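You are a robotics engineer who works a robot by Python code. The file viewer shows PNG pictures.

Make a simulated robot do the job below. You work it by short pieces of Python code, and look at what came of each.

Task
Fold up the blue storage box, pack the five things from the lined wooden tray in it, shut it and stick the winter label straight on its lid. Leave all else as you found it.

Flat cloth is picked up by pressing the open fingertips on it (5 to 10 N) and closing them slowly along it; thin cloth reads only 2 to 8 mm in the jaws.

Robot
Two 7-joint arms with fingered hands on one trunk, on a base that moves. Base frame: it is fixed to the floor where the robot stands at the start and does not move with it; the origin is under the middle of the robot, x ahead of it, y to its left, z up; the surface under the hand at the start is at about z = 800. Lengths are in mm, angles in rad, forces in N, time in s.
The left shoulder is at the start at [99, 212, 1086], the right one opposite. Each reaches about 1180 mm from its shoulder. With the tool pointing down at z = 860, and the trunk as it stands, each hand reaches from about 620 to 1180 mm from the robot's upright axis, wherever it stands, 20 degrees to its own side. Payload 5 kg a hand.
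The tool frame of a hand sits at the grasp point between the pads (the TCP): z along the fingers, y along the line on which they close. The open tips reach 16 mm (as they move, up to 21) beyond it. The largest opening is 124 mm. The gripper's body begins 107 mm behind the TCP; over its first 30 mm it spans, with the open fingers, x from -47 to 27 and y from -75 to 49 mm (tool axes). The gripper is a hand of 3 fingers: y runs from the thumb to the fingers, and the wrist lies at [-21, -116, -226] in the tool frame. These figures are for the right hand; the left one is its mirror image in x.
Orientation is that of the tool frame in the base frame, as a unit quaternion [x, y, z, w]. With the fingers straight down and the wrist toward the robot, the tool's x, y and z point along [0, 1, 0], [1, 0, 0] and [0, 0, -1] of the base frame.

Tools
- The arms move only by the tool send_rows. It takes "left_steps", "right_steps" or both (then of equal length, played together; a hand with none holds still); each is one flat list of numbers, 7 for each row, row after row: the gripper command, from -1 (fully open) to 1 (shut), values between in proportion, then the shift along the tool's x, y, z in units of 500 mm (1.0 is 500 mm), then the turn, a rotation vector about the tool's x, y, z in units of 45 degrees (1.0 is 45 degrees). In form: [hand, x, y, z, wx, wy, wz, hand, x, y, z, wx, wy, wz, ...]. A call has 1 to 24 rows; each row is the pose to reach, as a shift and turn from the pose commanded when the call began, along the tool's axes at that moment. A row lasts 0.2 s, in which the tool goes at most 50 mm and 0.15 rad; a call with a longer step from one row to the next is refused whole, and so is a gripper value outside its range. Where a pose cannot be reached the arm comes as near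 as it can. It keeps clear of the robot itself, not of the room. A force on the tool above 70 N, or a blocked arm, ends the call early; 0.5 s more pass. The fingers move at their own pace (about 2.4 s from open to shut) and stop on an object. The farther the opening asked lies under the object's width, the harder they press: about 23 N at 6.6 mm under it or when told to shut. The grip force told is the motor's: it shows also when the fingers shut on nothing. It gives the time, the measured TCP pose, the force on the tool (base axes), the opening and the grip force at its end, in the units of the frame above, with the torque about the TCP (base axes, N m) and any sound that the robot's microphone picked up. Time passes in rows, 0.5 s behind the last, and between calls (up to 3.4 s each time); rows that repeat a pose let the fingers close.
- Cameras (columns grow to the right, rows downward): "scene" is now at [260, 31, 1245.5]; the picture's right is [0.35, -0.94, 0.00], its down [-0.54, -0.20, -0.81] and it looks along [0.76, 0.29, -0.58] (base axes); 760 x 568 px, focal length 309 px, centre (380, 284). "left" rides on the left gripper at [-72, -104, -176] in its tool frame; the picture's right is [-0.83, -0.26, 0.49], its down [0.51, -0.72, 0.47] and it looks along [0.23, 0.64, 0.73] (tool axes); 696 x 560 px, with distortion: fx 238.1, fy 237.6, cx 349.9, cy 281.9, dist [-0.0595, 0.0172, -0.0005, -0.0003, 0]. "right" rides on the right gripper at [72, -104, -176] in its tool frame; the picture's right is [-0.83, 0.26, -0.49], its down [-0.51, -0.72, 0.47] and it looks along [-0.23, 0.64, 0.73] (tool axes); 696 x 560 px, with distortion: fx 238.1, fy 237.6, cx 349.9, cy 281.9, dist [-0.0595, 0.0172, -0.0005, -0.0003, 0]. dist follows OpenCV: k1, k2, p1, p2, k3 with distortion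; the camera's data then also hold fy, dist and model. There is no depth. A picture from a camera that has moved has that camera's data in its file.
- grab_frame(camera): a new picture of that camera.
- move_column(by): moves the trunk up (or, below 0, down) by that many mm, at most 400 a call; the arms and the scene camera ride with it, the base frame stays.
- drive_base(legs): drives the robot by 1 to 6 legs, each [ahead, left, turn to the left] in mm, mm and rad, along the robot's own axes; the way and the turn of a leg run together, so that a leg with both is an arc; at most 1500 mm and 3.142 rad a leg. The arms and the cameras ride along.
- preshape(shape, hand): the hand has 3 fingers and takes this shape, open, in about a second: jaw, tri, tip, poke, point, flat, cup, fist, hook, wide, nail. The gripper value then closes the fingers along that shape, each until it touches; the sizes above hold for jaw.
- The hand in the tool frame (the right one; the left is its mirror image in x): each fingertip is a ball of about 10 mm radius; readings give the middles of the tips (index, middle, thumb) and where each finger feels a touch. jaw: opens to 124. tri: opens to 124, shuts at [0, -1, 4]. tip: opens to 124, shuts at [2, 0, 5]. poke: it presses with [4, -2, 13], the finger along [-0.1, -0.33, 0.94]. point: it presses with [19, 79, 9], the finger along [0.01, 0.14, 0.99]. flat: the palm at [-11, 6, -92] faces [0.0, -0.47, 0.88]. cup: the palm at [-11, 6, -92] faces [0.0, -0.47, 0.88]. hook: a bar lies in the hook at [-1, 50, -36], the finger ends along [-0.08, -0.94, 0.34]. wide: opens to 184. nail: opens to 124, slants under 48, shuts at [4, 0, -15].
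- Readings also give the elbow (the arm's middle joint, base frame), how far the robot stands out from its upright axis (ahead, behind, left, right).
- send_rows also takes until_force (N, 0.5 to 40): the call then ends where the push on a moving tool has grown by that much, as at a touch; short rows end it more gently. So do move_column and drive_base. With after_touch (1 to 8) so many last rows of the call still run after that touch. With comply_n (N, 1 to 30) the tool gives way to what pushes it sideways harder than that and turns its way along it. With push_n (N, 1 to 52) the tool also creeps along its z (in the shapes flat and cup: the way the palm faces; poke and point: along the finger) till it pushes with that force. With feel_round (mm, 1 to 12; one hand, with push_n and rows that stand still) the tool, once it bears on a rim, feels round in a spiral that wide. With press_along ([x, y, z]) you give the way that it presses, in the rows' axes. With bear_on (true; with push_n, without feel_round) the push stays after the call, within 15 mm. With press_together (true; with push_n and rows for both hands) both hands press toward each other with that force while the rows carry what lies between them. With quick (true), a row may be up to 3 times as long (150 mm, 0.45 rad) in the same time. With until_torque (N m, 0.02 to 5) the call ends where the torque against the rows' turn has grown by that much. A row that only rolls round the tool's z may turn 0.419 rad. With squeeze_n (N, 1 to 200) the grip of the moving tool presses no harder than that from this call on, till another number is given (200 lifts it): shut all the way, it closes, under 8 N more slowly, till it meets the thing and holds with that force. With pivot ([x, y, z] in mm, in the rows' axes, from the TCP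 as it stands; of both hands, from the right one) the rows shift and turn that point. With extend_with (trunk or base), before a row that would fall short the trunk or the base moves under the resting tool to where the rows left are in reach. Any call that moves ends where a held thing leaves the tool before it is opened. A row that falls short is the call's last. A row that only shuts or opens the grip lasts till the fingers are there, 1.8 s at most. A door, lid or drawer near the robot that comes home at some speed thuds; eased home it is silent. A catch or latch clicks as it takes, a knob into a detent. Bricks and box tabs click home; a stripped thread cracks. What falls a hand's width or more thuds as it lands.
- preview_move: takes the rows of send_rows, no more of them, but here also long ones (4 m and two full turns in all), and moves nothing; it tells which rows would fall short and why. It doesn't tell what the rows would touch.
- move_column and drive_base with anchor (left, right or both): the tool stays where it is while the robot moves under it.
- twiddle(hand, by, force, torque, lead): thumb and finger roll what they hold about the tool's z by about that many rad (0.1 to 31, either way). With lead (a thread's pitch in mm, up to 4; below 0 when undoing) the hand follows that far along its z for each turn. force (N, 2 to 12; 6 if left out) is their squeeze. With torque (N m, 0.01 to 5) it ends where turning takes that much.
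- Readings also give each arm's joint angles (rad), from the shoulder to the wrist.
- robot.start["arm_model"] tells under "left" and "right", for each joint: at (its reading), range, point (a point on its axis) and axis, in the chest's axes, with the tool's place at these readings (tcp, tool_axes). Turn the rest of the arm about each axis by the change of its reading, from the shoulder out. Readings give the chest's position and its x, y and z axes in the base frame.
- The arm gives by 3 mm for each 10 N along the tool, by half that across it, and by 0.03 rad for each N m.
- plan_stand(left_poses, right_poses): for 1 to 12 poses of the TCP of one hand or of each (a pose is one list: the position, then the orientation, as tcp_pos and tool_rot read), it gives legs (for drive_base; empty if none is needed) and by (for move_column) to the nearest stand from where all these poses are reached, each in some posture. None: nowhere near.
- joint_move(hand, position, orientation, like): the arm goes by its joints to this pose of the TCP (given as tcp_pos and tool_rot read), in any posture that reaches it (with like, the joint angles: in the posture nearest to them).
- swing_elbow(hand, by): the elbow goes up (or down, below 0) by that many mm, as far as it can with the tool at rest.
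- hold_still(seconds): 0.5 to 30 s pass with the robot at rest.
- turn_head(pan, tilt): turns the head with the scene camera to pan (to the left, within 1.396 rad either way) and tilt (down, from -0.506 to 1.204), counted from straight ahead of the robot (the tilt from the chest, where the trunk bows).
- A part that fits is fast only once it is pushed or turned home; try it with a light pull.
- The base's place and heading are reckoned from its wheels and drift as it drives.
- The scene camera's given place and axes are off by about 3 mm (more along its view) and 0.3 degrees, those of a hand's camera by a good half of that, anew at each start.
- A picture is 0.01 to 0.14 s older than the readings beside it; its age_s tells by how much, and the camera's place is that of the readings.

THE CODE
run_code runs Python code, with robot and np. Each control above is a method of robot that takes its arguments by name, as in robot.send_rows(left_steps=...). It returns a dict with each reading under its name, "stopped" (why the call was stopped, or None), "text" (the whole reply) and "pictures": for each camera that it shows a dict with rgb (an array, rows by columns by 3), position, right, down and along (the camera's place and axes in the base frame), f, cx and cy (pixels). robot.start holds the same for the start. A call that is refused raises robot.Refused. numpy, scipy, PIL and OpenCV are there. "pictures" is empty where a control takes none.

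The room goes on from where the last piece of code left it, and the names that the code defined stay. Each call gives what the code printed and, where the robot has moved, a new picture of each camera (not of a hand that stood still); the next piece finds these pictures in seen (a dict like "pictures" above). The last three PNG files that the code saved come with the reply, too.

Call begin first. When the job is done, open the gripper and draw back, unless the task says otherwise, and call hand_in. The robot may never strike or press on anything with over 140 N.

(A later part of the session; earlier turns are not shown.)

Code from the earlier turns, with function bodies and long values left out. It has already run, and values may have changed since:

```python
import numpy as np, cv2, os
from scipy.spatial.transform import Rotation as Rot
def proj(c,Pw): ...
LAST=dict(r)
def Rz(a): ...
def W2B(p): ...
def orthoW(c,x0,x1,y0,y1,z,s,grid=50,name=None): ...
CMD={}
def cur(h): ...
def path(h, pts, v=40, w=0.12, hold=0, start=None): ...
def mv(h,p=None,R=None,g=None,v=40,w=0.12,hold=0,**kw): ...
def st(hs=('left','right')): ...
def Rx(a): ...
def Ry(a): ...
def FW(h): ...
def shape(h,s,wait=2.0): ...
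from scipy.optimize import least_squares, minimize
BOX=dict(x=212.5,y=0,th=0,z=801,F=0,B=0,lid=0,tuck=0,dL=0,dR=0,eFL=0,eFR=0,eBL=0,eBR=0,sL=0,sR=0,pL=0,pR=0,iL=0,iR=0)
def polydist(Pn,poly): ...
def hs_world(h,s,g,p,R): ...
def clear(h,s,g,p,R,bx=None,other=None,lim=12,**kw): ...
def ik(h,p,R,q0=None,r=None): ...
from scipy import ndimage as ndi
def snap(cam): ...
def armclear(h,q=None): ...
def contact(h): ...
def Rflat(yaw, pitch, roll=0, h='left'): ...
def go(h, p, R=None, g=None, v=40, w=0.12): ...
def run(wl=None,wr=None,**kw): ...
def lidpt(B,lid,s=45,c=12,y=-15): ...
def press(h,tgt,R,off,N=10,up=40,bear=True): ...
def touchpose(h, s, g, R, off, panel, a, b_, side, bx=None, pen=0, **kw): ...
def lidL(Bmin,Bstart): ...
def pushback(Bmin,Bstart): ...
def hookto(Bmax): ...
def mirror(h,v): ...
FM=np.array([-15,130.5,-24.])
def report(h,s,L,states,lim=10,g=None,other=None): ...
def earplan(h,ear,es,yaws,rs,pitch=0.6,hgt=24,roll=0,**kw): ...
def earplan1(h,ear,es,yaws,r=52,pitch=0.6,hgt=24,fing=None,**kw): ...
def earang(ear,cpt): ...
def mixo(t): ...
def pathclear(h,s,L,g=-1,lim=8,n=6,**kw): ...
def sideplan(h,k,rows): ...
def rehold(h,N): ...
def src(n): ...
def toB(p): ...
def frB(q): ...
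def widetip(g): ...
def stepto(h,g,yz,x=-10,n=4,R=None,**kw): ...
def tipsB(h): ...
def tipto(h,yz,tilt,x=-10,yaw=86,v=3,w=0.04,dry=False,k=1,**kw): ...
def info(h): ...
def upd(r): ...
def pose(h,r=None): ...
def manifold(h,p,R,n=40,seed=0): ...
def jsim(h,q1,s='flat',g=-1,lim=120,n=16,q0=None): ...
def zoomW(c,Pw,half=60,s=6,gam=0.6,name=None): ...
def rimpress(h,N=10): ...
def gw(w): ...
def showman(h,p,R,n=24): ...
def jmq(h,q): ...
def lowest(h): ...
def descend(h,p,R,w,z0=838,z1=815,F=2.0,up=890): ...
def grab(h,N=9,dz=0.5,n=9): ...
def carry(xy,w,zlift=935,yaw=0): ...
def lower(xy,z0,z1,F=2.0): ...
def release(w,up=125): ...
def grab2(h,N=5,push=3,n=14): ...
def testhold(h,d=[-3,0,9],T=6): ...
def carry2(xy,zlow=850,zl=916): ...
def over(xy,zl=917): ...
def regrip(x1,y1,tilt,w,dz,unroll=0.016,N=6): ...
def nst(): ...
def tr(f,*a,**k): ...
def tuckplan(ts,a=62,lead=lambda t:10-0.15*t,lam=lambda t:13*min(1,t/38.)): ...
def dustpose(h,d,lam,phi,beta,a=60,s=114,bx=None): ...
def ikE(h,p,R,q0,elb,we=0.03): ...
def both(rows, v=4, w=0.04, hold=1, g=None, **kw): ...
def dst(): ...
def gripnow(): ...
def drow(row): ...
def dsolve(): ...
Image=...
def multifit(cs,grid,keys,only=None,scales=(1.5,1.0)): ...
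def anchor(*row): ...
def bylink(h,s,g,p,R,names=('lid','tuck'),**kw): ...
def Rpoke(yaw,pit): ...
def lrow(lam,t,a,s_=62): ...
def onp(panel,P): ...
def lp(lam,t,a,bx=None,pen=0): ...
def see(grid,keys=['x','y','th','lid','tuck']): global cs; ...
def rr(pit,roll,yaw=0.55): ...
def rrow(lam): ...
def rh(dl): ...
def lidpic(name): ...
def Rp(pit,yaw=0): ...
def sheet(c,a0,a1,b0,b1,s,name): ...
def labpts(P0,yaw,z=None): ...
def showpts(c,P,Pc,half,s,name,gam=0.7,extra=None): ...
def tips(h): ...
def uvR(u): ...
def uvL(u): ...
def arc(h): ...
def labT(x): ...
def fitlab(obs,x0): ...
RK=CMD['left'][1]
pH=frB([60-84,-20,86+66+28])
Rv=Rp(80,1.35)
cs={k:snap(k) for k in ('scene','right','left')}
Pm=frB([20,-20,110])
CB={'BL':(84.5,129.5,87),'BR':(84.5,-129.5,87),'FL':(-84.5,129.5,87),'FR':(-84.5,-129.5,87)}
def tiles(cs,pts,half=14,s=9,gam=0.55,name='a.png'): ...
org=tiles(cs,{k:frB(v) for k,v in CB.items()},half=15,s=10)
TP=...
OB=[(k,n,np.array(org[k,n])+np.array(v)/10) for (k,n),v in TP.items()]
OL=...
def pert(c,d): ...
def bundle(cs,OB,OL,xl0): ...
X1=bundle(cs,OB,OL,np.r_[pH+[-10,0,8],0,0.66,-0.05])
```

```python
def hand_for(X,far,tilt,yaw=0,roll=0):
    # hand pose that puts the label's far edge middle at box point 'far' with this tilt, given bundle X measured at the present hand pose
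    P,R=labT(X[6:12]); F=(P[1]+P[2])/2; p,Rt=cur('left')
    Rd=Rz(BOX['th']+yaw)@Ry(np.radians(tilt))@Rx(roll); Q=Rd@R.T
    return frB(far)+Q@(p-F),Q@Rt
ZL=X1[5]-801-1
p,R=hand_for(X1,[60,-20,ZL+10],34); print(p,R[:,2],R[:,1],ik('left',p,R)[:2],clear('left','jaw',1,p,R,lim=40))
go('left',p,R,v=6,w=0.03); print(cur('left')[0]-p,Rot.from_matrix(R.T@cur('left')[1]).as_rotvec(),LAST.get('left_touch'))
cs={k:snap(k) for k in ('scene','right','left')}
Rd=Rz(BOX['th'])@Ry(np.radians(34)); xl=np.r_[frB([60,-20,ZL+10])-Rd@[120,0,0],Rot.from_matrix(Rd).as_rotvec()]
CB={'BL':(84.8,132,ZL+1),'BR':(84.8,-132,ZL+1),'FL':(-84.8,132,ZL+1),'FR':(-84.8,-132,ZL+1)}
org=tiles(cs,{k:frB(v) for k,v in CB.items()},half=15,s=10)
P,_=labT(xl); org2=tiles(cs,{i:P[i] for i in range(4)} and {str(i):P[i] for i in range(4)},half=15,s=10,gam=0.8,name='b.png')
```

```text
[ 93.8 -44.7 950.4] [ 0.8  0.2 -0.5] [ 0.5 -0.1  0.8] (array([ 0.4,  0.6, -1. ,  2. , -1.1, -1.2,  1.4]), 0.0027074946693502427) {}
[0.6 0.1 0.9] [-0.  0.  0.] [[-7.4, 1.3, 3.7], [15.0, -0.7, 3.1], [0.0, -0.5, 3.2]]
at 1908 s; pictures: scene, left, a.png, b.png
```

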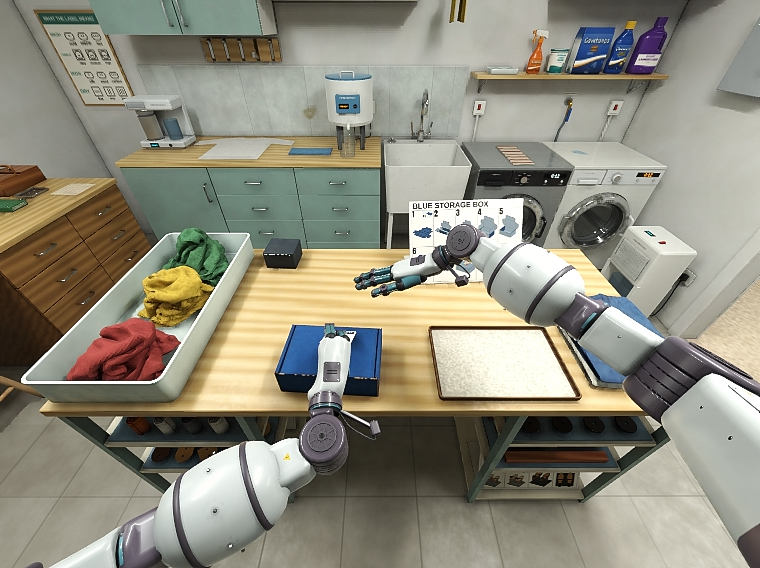

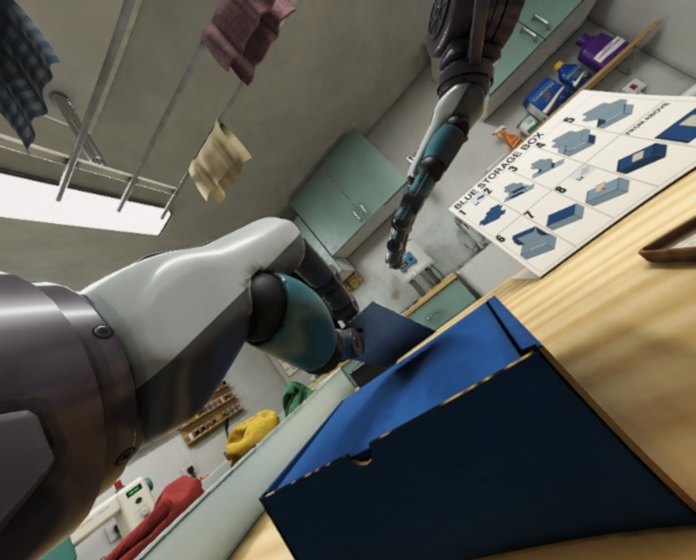

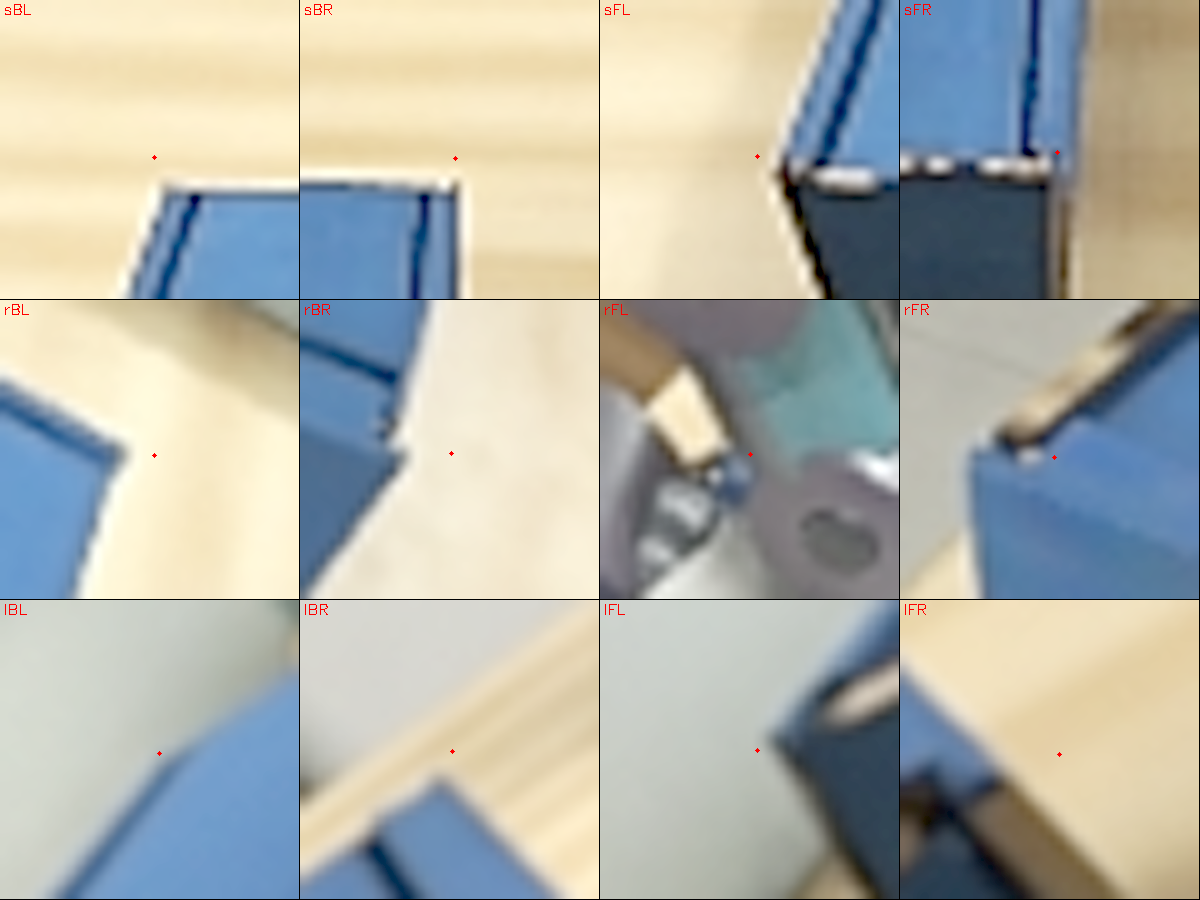

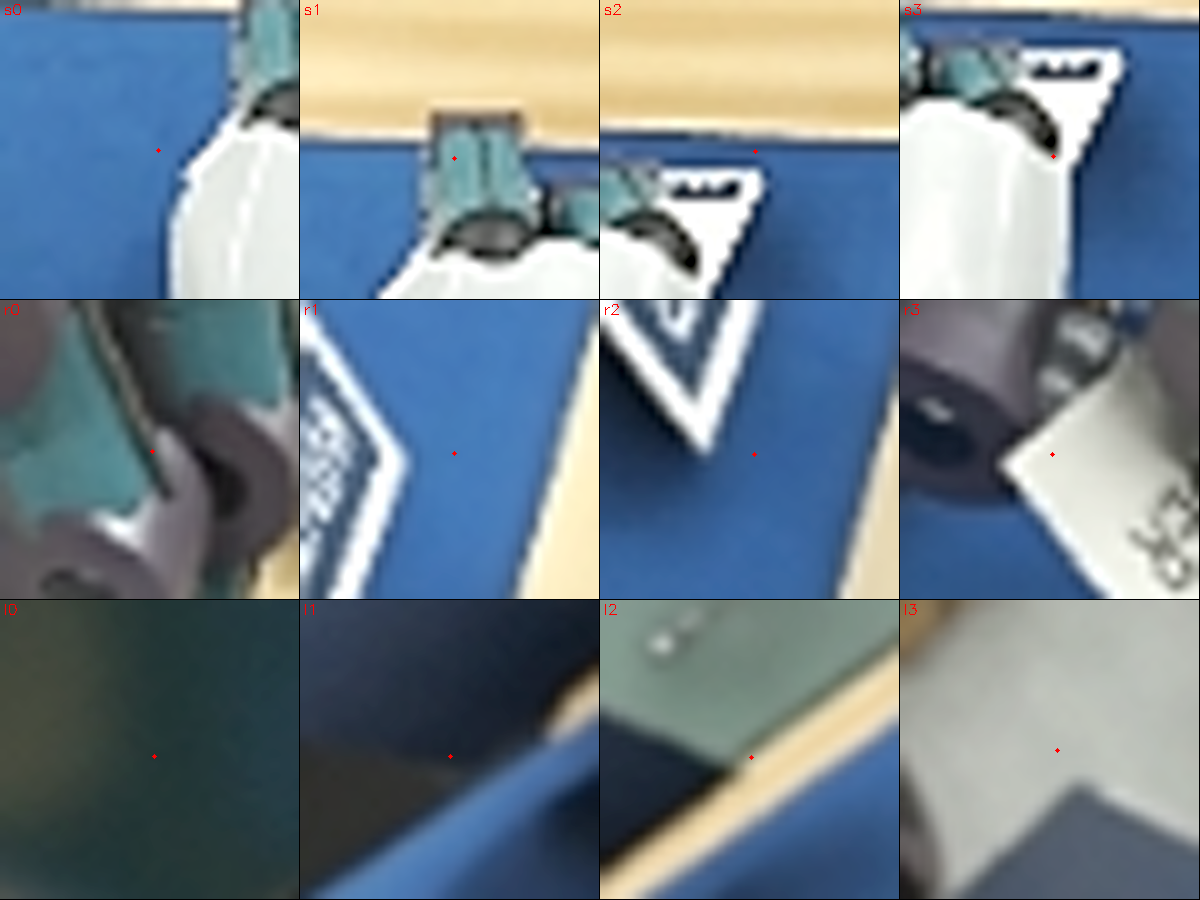

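```python
TP={('scene','BL'):(163,183),('scene','BR'):(158,183),('scene','FL'):(178,172),('scene','FR'):(177,168),('right','BL'):(128,148),('right','BR'):(106,153),('right','FL'):(124,151),('right','FR'):(70,153),('left','BL'):(172,157),('left','BR'):(142,177),('left','FL'):(169,140),('left','FR'):(100,175)}
OB=[(k,n,np.array(org[k,n])+np.array(v)/10) for (k,n),v in TP.items()]
TL_={('scene',2):(167,170),('right',1):(110,162),('right',2):(107,160),('right',3):(97,163),('left',2):(143,168),('left',3):(180,182),('left',1):(165,178)}
OL=[(k,i,np.array(org2[k,str(i)])+np.array(v)/10) for (k,i),v in TL_.items()]
X2=bundle(cs,OB,OL,xl); print(np.round(X2[12:].reshape(3,6),3).tolist())
c=cs['right']; c2=pert(c,X2[18:24]); Pf=frB([0,0,ZL])
im=orthoW(c2,Pf[0]-110,Pf[0]+110,Pf[1]-160,Pf[1]+160,X2[5]-1,3.2,20,'a.png')
```

```text
box [123.004, -27.312, -0.064, 84.678, 131.707, 884.299] rms 0.77
label corners in box frame [[-40.3, 19.4, 156.1], [59.8, 19.9, 89.9], [61.2, -60.1, 91.5], [-38.9, -60.6, 157.7]] ypr [ 0.3 33.5 -1.4]
TCP in label [18.1  2.5  1.4] tips [[19.8, -6.0, 8.9], [13.8, 16.4, 11.0], [16.8, 2.4, -6.5]]
[[0.005, -0.001, 0.003, -1.069, -1.131, -1.214], [0.001, 0.003, -0.001, 3.989, -0.413, 1.445], [0.003, -0.001, -0.001, -0.406, -2.137, -3.86]]
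at 1908 s; pictures: a.png
```

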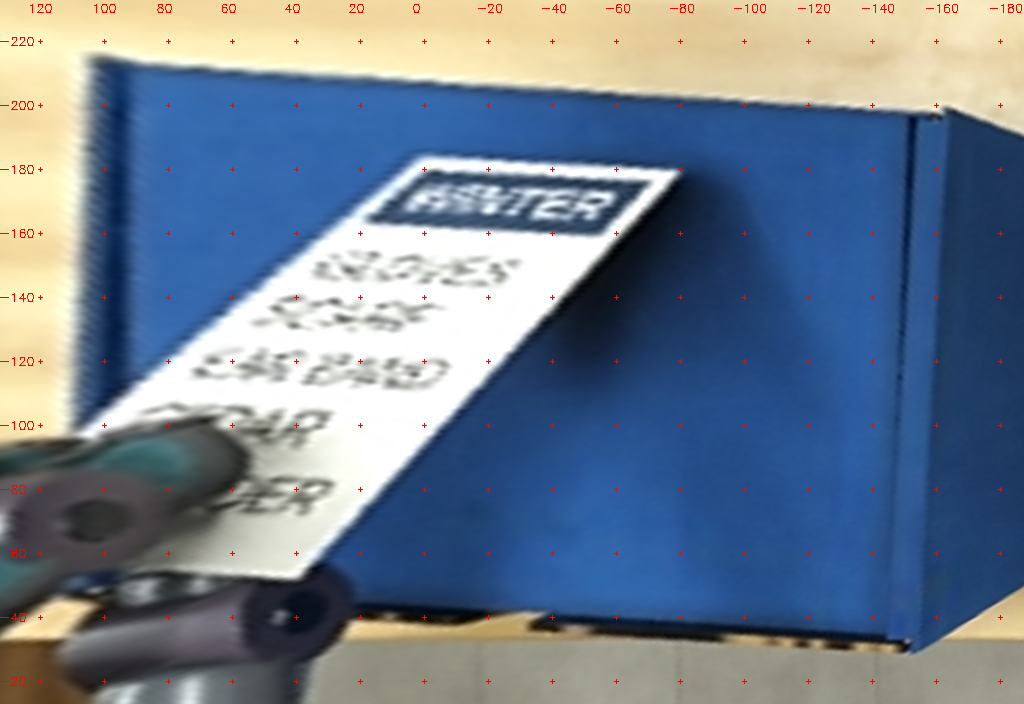

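```python
ZL=X2[5]-801-1.5
pS,RS=hand_for(X2,[60,-20,ZL+0.0],33.5); print(pS,cur('left')[0])
Q=Rz(BOX['th']); Lp=106.
def larc(tilt,hp=0):
    # pinch point follows the label's turn about its far edge; hp = extra hand pitch (deg, + = steeper)
    d=Q@np.array([-Lp*(np.cos(np.radians(tilt))-np.cos(np.radians(33.5))),0,Lp*(np.sin(np.radians(tilt))-np.sin(np.radians(33.5)))])
    R=Q@Ry(np.radians(hp))@Q.T@RS; c=pS+RS@[0,0,4]+d
    return c-R@[0,0,4],R
BX=dict(BOX,x=117.5,y=-29,z=801)
for t in (25,20,16,14):
    for hp in (0,-4):
        p,R=larc(t,hp); print(t,hp,p,clear('left','jaw',1,p,R,bx=BX,lim=25),clear('left','jaw',gw(14),p,R,bx=BX,lim=12))
oth=hs_world('left','jaw',gw(14),*larc(17))
Rl=Q@Ry(np.radians(17)); Fl=np.array([117.5,-29,801])+Q@[60,-20,ZL+2]
for yaw,pit,roll in ((1.3,45,0.55),(1.2,50,0.6),(1.0,50,0.6)):
    R=Rflat(yaw,np.radians(pit),roll); p=Fl+Rl@[-14,0,10.5]-R@FM
    C,r,N=hs_world('right','flat',-1,p,R); Lc=(C-Fl)@Rl; d=polydist(Lc,[(0,40),(-120,40),(-120,-40),(0,-40)])-r
    q,e,el,wr=ik('right',p,R); print(yaw,pit,roll,p,round(e,1),np.round(q,2).tolist(),{str(n):round(float(d[N==n].min())) for n in np.unique(N) if d[N==n].min()<30},clear('right','flat',-1,p,R,bx=BX,other=oth,lim=25))
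```

```text
[ 94.  -44.1 942.5] [ 94.4 -44.6 951.3]
25 0 [ 86.3 -43.6 928.8] {'F': (22.3, 'th2'), 'lid': (24.8, 'th3')} {}
25 -4 [ 86.2 -43.6 928.5] {'F': (18.0, 'th1'), 'lid': (24.2, 'th2'), 'tuck': (24.9, 'th2')} {}
20 0 [ 82.8 -43.4 920.2] {'F': (13.7, 'th2'), 'lid': (16.4, 'th3'), 'tuck': (19.7, 'th2')} {'F': (9.2, 'th2'), 'lid': (10.7, 'th3')}
20 -4 [ 82.7 -43.3 920. ] {'F': (9.8, 'th2'), 'lid': (15.8, 'th2'), 'tuck': (16.5, 'th2')} {'F': (5.4, 'th2'), 'lid': (10.0, 'th3'), 'tuck': (11.6, 'th2')}
16 0 [ 80.5 -43.2 913.2] {'F': (6.4, 'th2'), 'lid': (9.4, 'th3'), 'tuck': (12.6, 'th2')} {'F': (1.9, 'th2'), 'lid': (3.7, 'th3'), 'tuck': (7.4, 'th2')}
16 -4 [ 80.4 -43.2 912.9] {'F': (2.9, 'th2'), 'lid': (8.8, 'th2'), 'tuck': (9.4, 'th2')} {'F': (-1.6, 'th2'), 'lid': (3.0, 'th3'), 'tuck': (4.4, 'th2')}
14 0 [ 79.6 -43.1 909.6] {'F': (2.8, 'th2'), 'lid': (5.9, 'th3'), 'tuck': (9.0, 'th2')} {'F': (-1.8, 'th2'), 'lid': (0.2, 'th3'), 'tuck': (3.8, 'th2')}
14 -4 [ 79.4 -43.1 909.4] {'F': (-0.8, 'th2'), 'lid': (5.3, 'th2'), 'tuck': (5.8, 'th2')} {'F': (-5.0, 'th2'), 'lid': (-0.5, 'th3'), 'tuck': (0.7, 'th2')}
1.3 45 0.55 [  70.9 -146.   902.4] 0.0 [1.04, 0.59, -1.15, 1.66, 1.37, -1.11, 0.05] {'idx2': 20, 'idx3': 10, 'mid2': 12, 'mid3': 0} {'lid': (4.0, 'mid3'), 'hand': (3.3, 'th3', 'idx2')}
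1.2 50 0.6 [  59.6 -131.5  914.7] 0.0 [1.03, 0.57, -1.13, 1.71, 1.26, -1.2, 0.3] {'idx2': 22, 'idx3': 11, 'mid2': 13, 'mid3': 1} {'lid': (4.0, 'mid3'), 'hand': (-1.7, 'th3', 'mid2')}
1.0 50 0.6 [  45.9 -108.9  914.7] 0.0 [0.92, 0.53, -1.02, 1.81, 1.05, -1.25, 0.55] {'idx2': 22, 'idx3': 12, 'mid2': 12, 'mid3': 1} {'lid': (4.0, 'mid3'), 'hand': (-6.3, 'th3', 'mid2')}
at 1908 s; pictures: none, as the robot has not moved
```

```python
PKR=np.array([4,0,4.])
oth=hs_world('left','jaw',gw(20),*larc(19))
Rl=Q@Ry(np.radians(19))
for pit,yaw in ((60,1.35),(55,1.45),(50,1.5)):
    R=Rp(pit,yaw); p=Fl+Rl@[-14,0,10.5]-R@PKR
    C,r,N=hs_world('right','poke',-1,p,R); Lc=(C-Fl)@Rl; d=polydist(Lc,[(0,40),(-120,40),(-120,-40),(0,-40)])-r
    q,e,el,wr=ik('right',p,R); print(pit,yaw,p,round(e,1),np.round(q,2).tolist(),np.round(el),armclear('right',q),{str(n):round(float(d[N==n].min())) for n in np.unique(N) if d[N==n].min()<30},clear('right','poke',-1,p,R,bx=BX,other=oth,lim=25),p+R@[72,-104,-176])
```

```text
60 1.35 [169.8 -55.  902.7] 0.0 [0.88, 0.44, -0.96, 1.44, 1.72, -0.74, -1.03] [-201. -545. 1051.] {} {'idx2': 15, 'idx3': 0, 'th2': 12, 'th3': 13} {'B': (24.9, 'idx3'), 'lid': (4.3, 'idx3'), 'hand': (44.2, 'th3', 'idx3')} [  60.5 -213.  1003.2]
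55 1.45 [170.  -54.9 902.6] 0.0 [0.84, 0.39, -0.86, 1.34, 1.87, -0.87, -1.26] [-206. -523. 1036.] {} {'idx2': 14, 'idx3': 0, 'th2': 10, 'th3': 11} {'B': (25.0, 'idx3'), 'pR': (23.2, 'th1'), 'iR': (23.2, 'th1'), 'lid': (4.3, 'idx3'), 'dR': (24.6, 'th1'), 'hand': (45.0, 'idx2', 'idx3')} [  76.1 -231.   987.1]
50 1.5 [170.1 -55.  902.3] 0.0 [0.81, 0.34, -0.79, 1.27, 1.95, -0.96, -1.39] [-211. -506. 1024.] {} {'idx2': 14, 'idx3': 0, 'th2': 7, 'th3': 8} {'B': (25.0, 'idx3'), 'eBR': (22.7, 'th1'), 'sR': (19.3, 'th1'), 'pR': (15.8, 'th1'), 'iR': (15.8, 'th1'), 'lid': (4.3, 'idx3'), 'dR': (16.9, 'th1'), 'hand': (45.7, 'idx2', 'idx3')} [  84.6 -242.2  970.3]
at 1908 s; pictures: none, as the robot has not moved
```

```python
shape('right','poke',1.0)
RPk=Rp(62,1.35)
go('right',[195,-130,950],RPk,v=18,w=0.06)
mv('left',pS+[0,0,2],RS,v=2,hold=1); print(FW('left'),LAST.get('left_touch'))
for ts in ((32,30),(28,26),(24,22,20,19)):
    run(wl=path('left',[larc(t) for t in ts],v=2,hold=2)); print(ts[-1],FW('left'),LAST['left_grip_width'],LAST.get('left_touch'))
cs={k:snap(k) for k in ('scene','right','left')}
BOX.update(x=117.5,y=-28.5)
Pf=frB([0,0,ZL]); im=orthoW(cs['right'],Pf[0]-110,Pf[0]+110,Pf[1]-160,Pf[1]+160,884,3.2,20,'a.png')
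zoomW(cs['right'],frB([10,-20,90]),(150,130),3.5,0.8,'b.png')
zoomW(cs['scene'],frB([10,-20,90]),(70,55),8,0.8,'c.png')
```

```text
[ 0.3 -0.2 -0.1] [[-7.8, 0.7, 4.1], [15.5, -1.5, 3.7], [-0.6, 0.0, 3.2]]
30 [-0.4 -0.4  0.9] 0.9 [[-9.3, 1.6, 3.8], [14.4, -1.3, 4.6], [0.0, 0.5, 2.9]]
26 [0.  0.  0.2] 0.8 [[-8.7, 0.7, 5.4], [13.3, -1.3, 5.9], [-0.1, -0.4, 1.9]]
19 [-0.1  0.3  0. ] 0.3 [[-9.3, 2.5, 6.3], [14.2, -0.9, 6.7], [0.1, -1.3, 1.6]]
at 1918 s; pictures: scene, right, left, a.png, b.png, c.png
```

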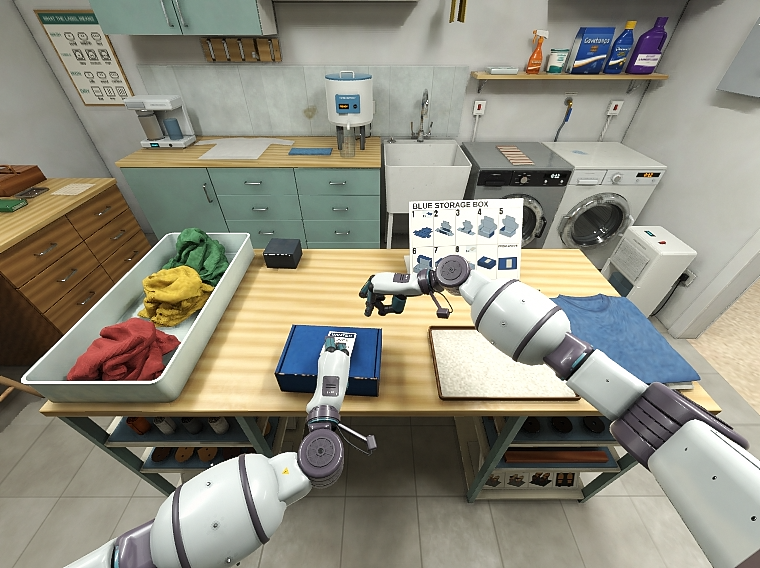

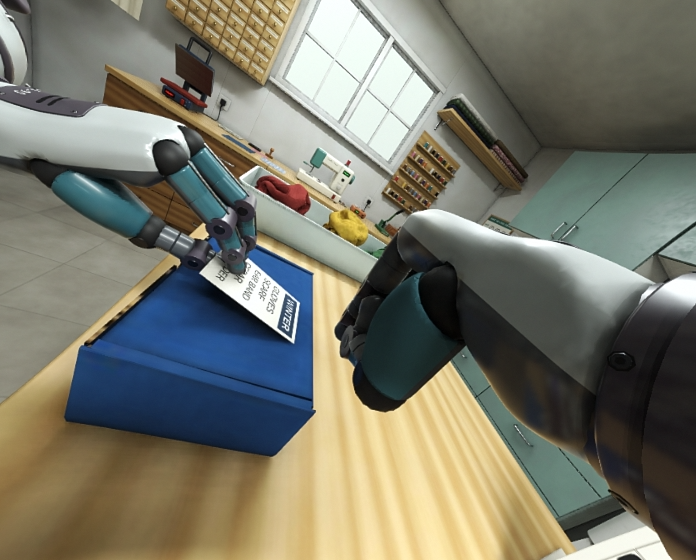

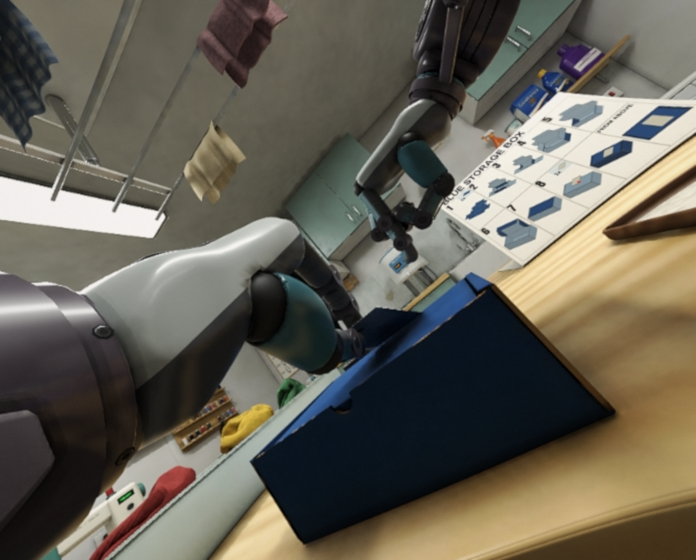

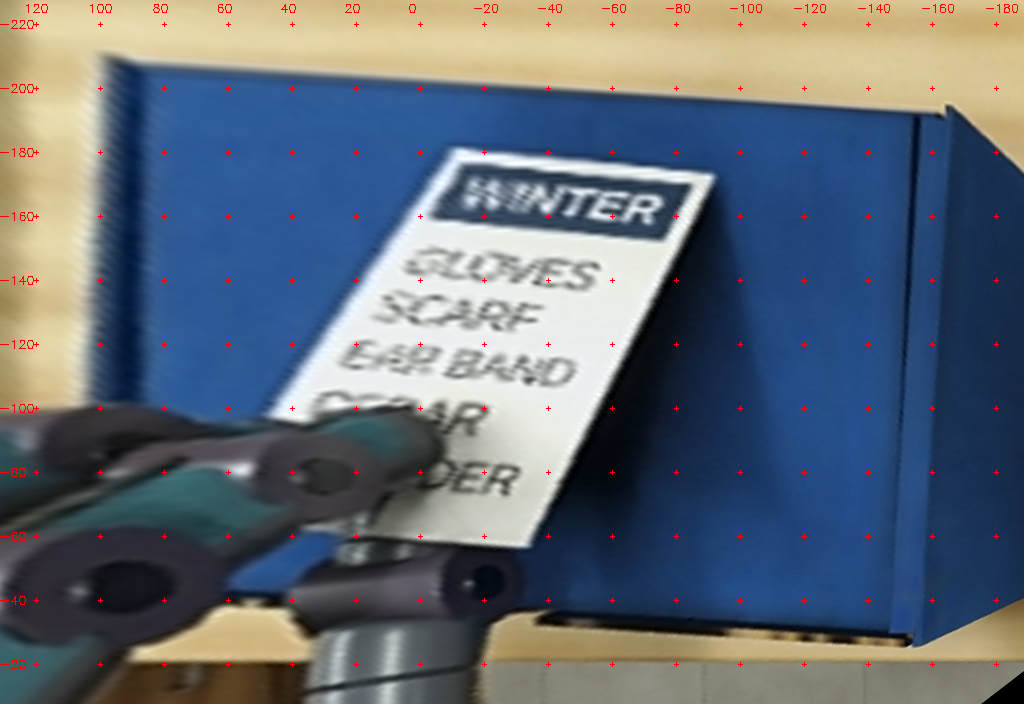

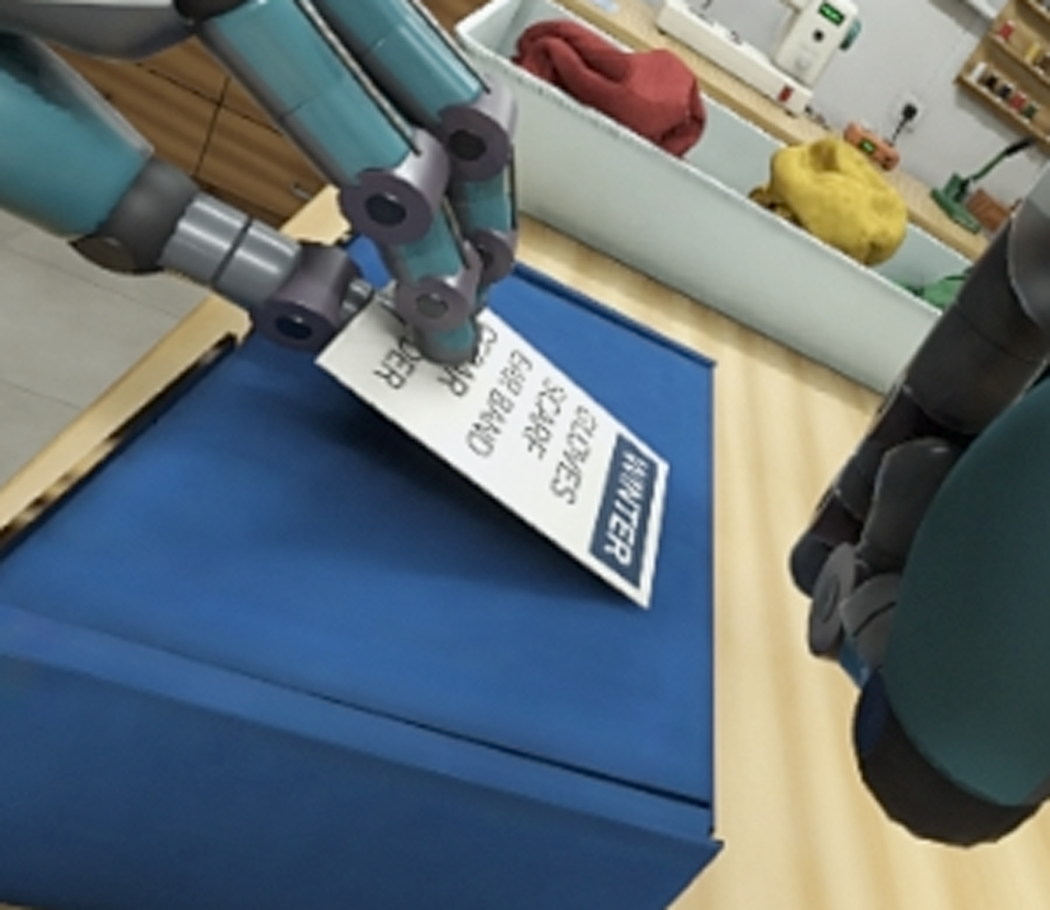

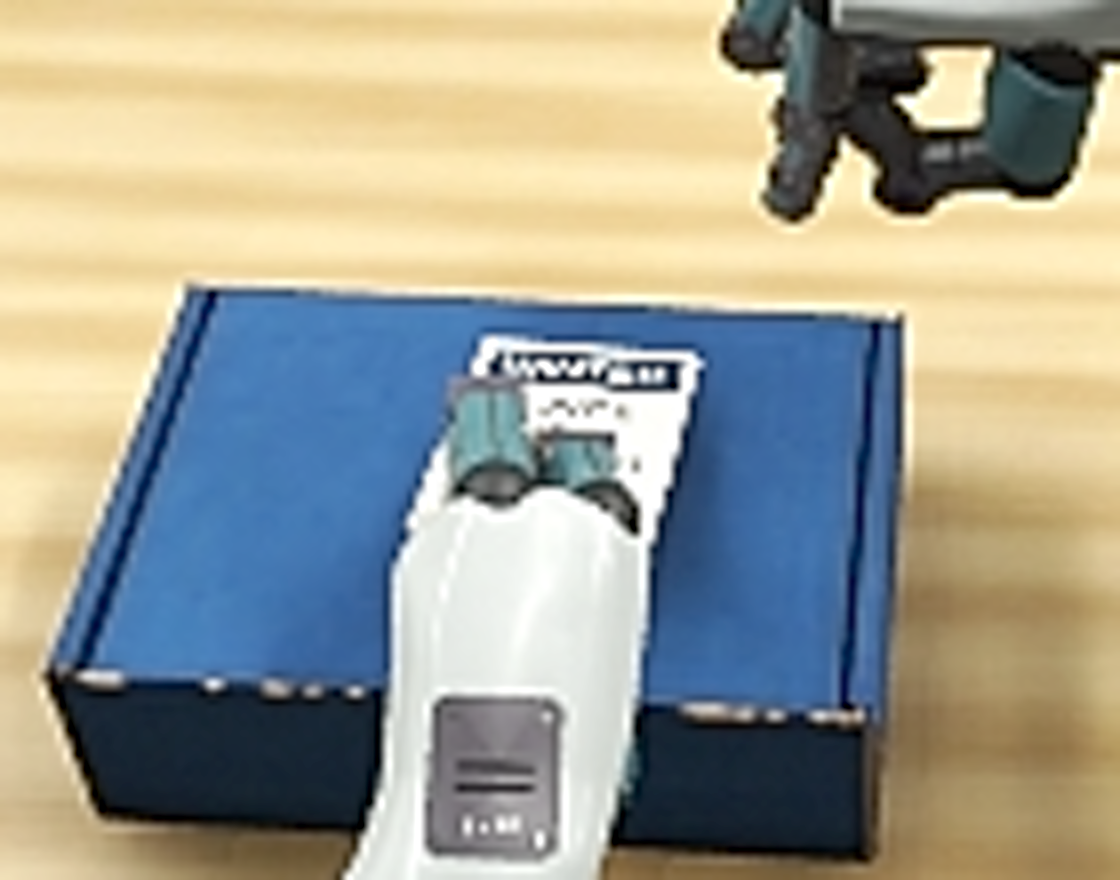

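```python
def edgeline(c,P0,P1,z,half=7,n=30,ch=0,sign=None):
    # sub-pixel edge between two world points in plane z: returns point, heading, rms
    P0=np.array([*P0[:2],z],float);P1=np.array([*P1[:2],z],float); d=(P1-P0)/np.linalg.norm(P1-P0); nn=np.array([-d[1],d[0],0]); s=np.arange(-half,half,0.2); pts=[]
    img=c['rgb'][...,ch].astype(float)
    for f in np.linspace(0,1,n):
        X=P0+(P1-P0)*f+s[:,None]*nn; uv=proj(c,W2B(X))-0.5; v=ndi.map_coordinates(img,[uv[:,1],uv[:,0]],order=3); g=np.gradient(ndi.gaussian_filter1d(v,2))
        g=np.abs(g) if sign is None else g*sign; i=g.argmax(); w=np.clip(g-0.6*g[i],0,None)*(np.abs(s-s[i])<2.5); pts.append(P0+(P1-P0)*f+nn*(w@s)/w.sum())
    pts=np.array(pts); m=pts.mean(0); u,sv,vt=np.linalg.svd(pts-m); e=vt[0]*np.sign(vt[0]@d)
    return m,np.degrees(np.arctan2(e[1],e[0])),sv[1]/np.sqrt(n)
for k in ('right','scene'):
    c=cs[k]
    a=edgeline(c,frB([84,105,0]),frB([84,-105,0]),884,sign=1); b=edgeline(c,frB([61,14,0]),frB([60,-54,0]),884,sign=-1)
    print(k,'hinge',np.round(toB(a[0]),1),round(a[1]+90,2),round(a[2],2),'label far',np.round(toB(b[0]),1),round(b[1]+90,2),round(b[2],2))
org=tiles(cs,{k:frB(v) for k,v in CB.items()},half=15,s=10)
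Rd=Rz(BOX['th'])@Ry(np.radians(19)); xl=np.r_[frB([61,-20,ZL])-Rd@[120,0,0],Rot.from_matrix(Rd).as_rotvec()]
P,_=labT(xl); org2=tiles(cs,{str(i):P[i] for i in range(4)},half=15,s=10,gam=0.6,name='b.png')
```

```text
right hinge [83.7  0.  83. ] -3.71 0.04 label far [ 61.6 -20.   83. ] -5.51 0.15
scene hinge [79.7  0.  83. ] -3.61 0.56 label far [ 60.1 -20.   83. ] -6.29 0.58
at 1918 s; pictures: a.png, b.png
```

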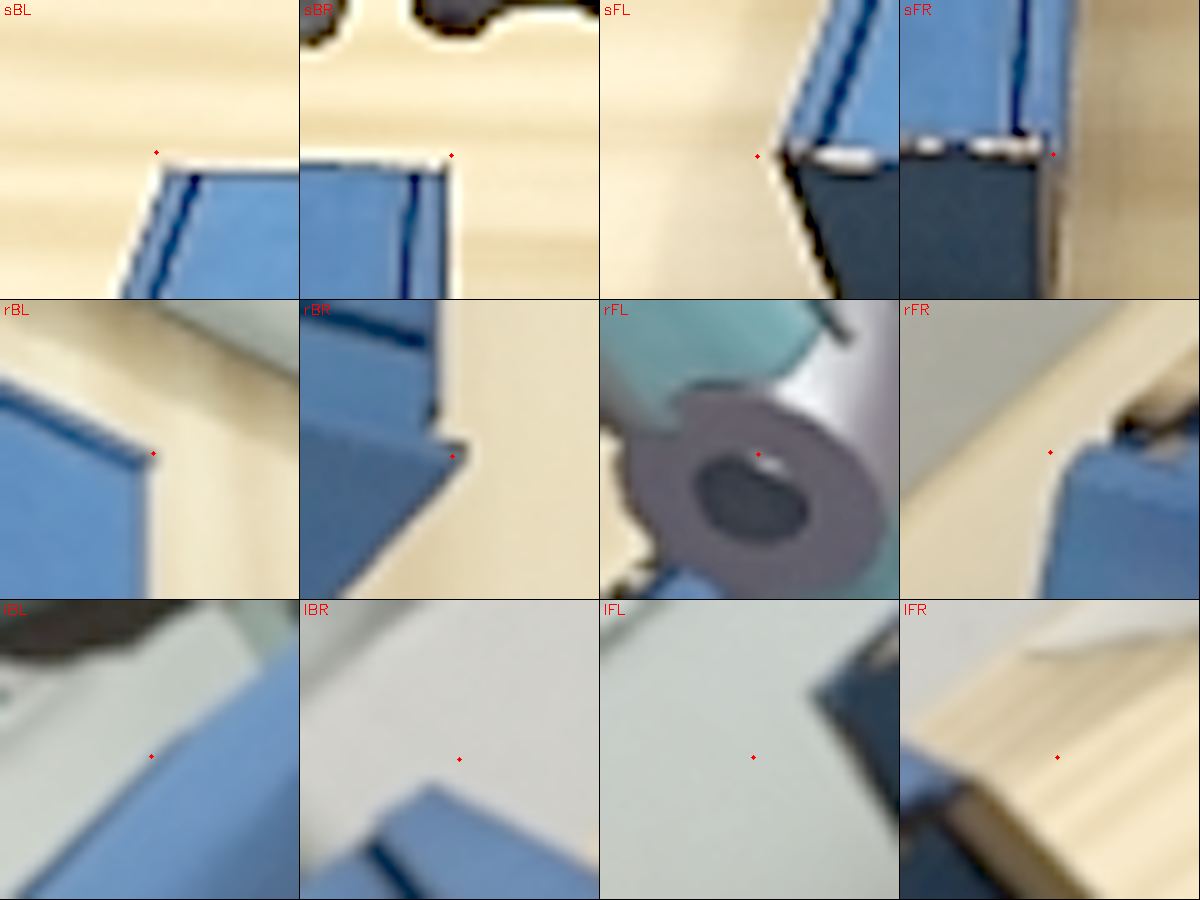

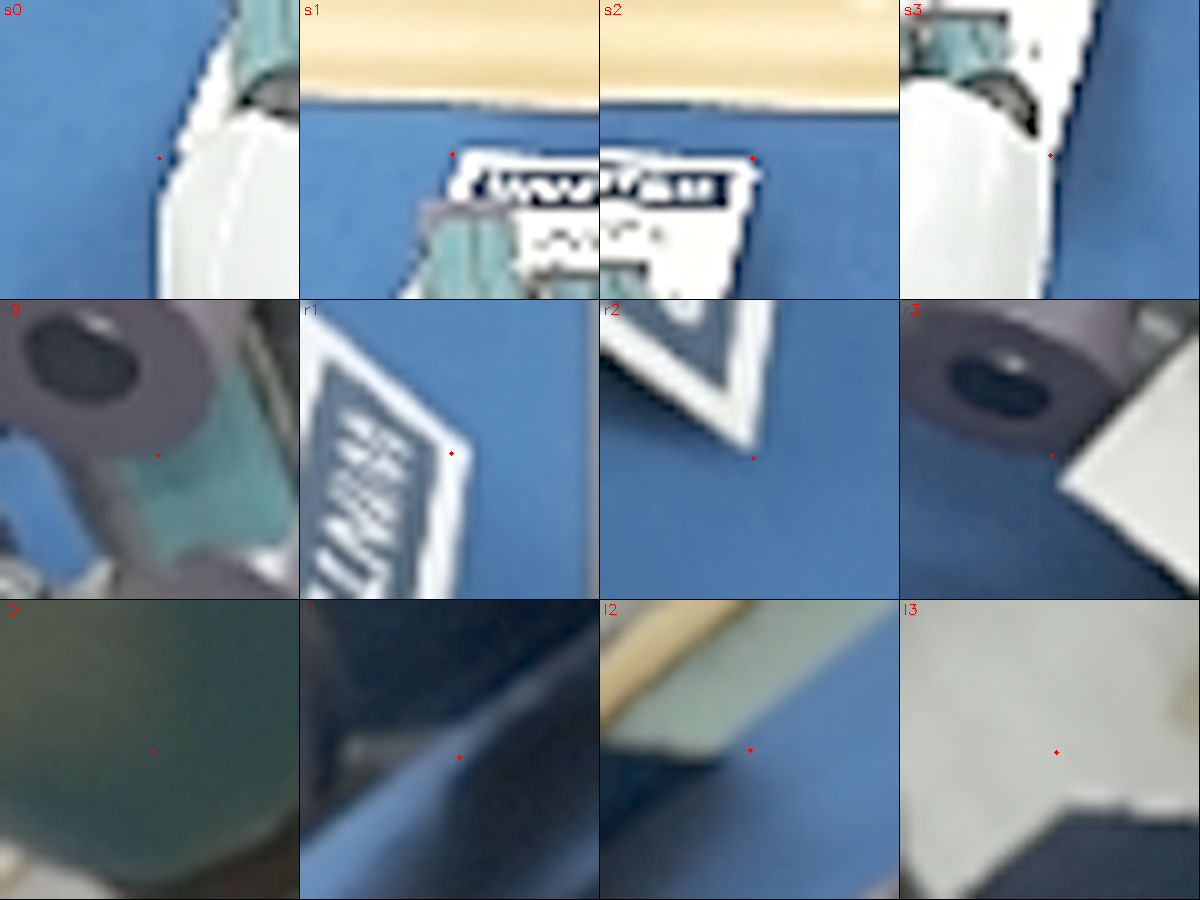

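```python
TP={('scene','BL'):(163,167),('scene','BR'):(148,163),('scene','FL'):(178,150),('scene','FR'):(167,148),('right','BL'):(157,157),('right','BR'):(170,147),('right','FR'):(170,147),('left','BR'):(133,183),('left','FL'):(207,92),('left','FR'):(70,180)}
OB=[(k,n,np.array(org[k,n])+np.array(v)/10) for (k,n),v in TP.items()]
TL_={('scene',2):(162,163),('scene',1):(161,148),('right',1):(173,148),('right',2):(155,157),('right',3):(155,185),('left',3):(168,203)}
OL=[(k,i,np.array(org2[k,str(i)])+np.array(v)/10) for (k,i),v in TL_.items()]
B_keep=dict(BOX); X3=bundle(cs,OB,OL,xl); BOX.update(B_keep)
```

```text
box [121.553, -28.547, -0.063, 84.646, 130.668, 885.418] rms 0.67
label corners in box frame [[-51.2, 22.2, 122.2], [62.9, 21.8, 84.9], [61.5, -58.2, 81.7], [-52.5, -57.7, 119.0]] ypr [-0.2 18.1  2.4]
TCP in label [18.8  1.8  0.5] tips [[22.1, -6.2, 8.8], [16.4, 16.6, 8.9], [15.9, 2.4, -7.5]]
at 1918 s; pictures: none, as the robot has not moved
```

```python
tg=frB([49,-18,0]); tg[2]=899
p=tg-RPk@PKR
go('right',p+[5,-20,40],RPk,v=15); go('right',p+[0,0,12],RPk,v=8)
r=mv('right',p-[0,0,8],RPk,v=1.5,until_force=1.5); print(r['stopped'],cur('right')[0]-p,FW('right'),contact('right'))
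rehold('right',3); print(FW('right'),[toB(c) for c in contact('right') or []],FW('left'),LAST.get('left_touch'))
cs={k:snap(k) for k in ('scene','right','left')}
im=orthoW(cs['right'],Pf[0]-110,Pf[0]+110,Pf[1]-160,Pf[1]+160,884,3.2,20,'a.png')
zoomW(cs['scene'],frB([10,-20,90]),(70,55),8,0.8,'c.png')
```

```text
stopped in row 11 (right hand): the force on the tool changed by as much as was asked; the commanded pose now lies on the row's line, as far along as the tool got [ 2.7 -1.8 -1.5] [-0.1  0.3  1.3] [[164.7, -49.9, 889.5]]
[1.1 0.7 3.1] [array([ 47.7, -17. ,  88.8])] [ 0.1 -0.7  0.2] [[-9.3, 1.3, 5.2], [14.1, -1.7, 6.3], [1.0, -0.9, 0.7]]
at 1927 s; pictures: scene, right, a.png, c.png
```

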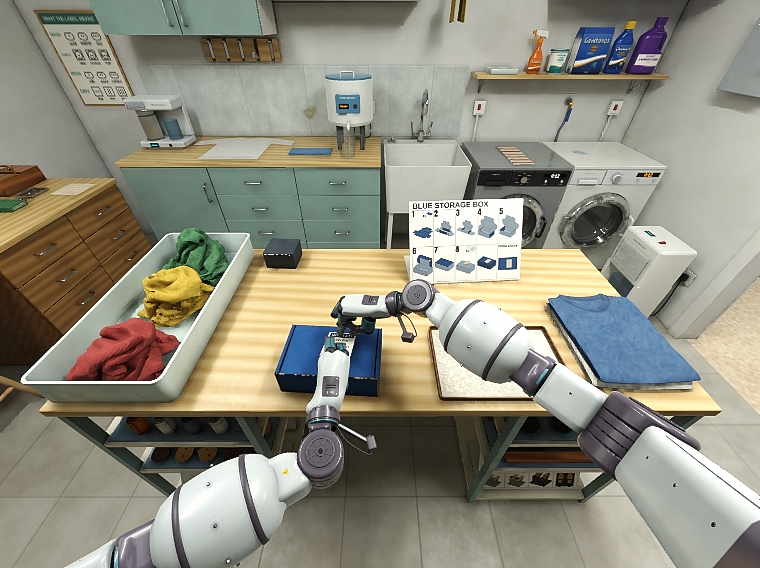

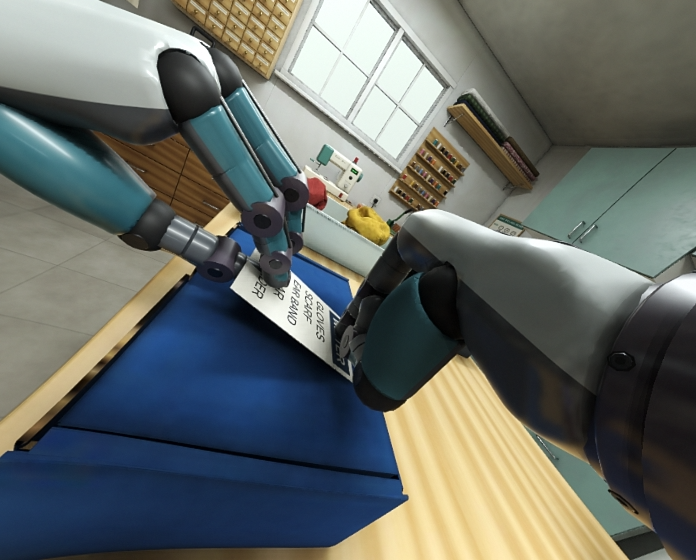

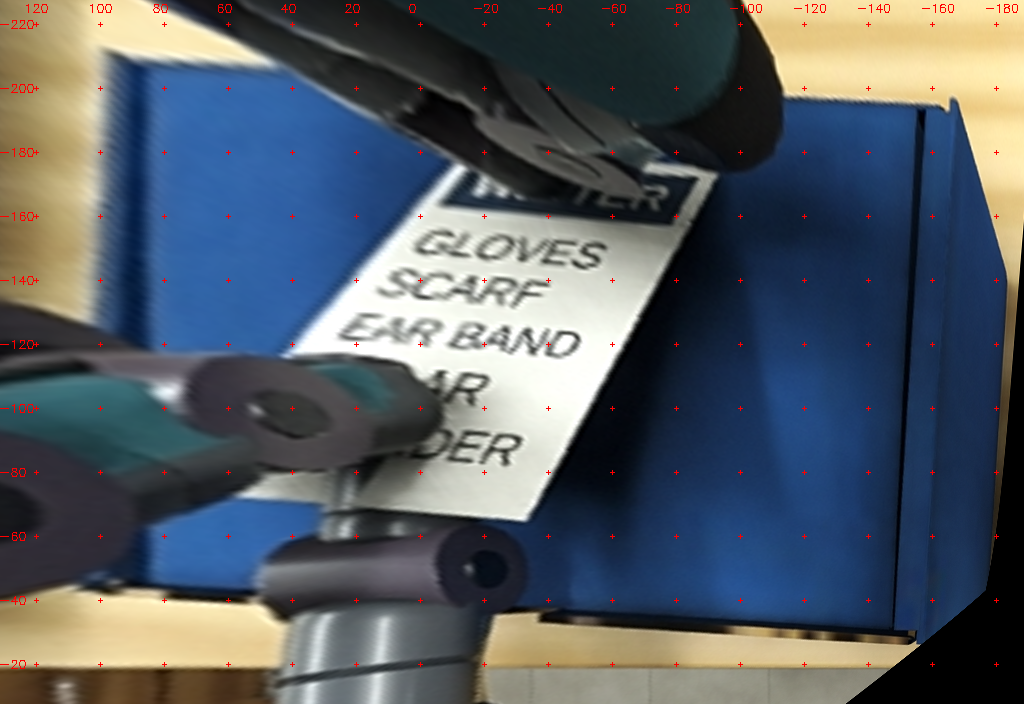

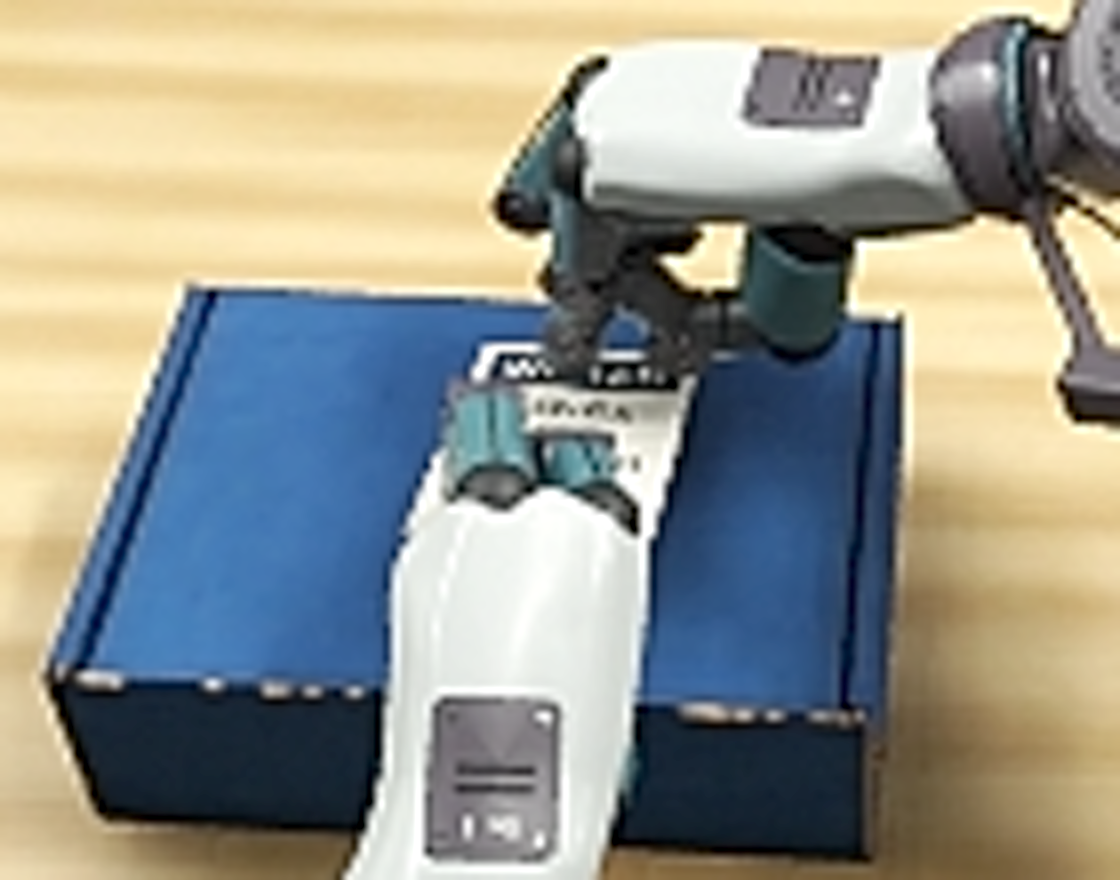

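```python
p,R=CMD['left']; ex=Rz(BOX['th'])[:,0]
mv('left',g=gw(11),hold=5); print(LAST['left_grip_width'],LAST.get('left_touch'),FW('left'),FW('right'))
for d in (8,16,24):
    mv('left',p-ex*d+[0,0,1],R,v=2,hold=2); print(d,LAST.get('left_touch'),FW('left'),FW('right'),cur('right')[0])
cs={k:snap(k) for k in ('scene','right')}
im=orthoW(cs['right'],Pf[0]-110,Pf[0]+110,Pf[1]-160,Pf[1]+160,884,3.2,20,'a.png')
```

```text
10.5 [None, None, [1.2, -4.8, 1.1]] [ 0.   0.3 -0.3] [0.9 0.4 2.8]
8 [None, None, [1.1, -6.7, 1.6]] [-0.2 -0.2 -0.6] [0.2 0.5 3.2] [171.6 -53.6 898.7]
16 None [ 0.2 -0.4  0.2] [0.5 0.2 2. ] [171.4 -53.7 898.5]
24 None [ 0.4  0.7 -0.1] [-0.6 -0.2  1.2] [170.5 -53.6 896.8]
at 1935 s; pictures: scene, right, left, a.png
```

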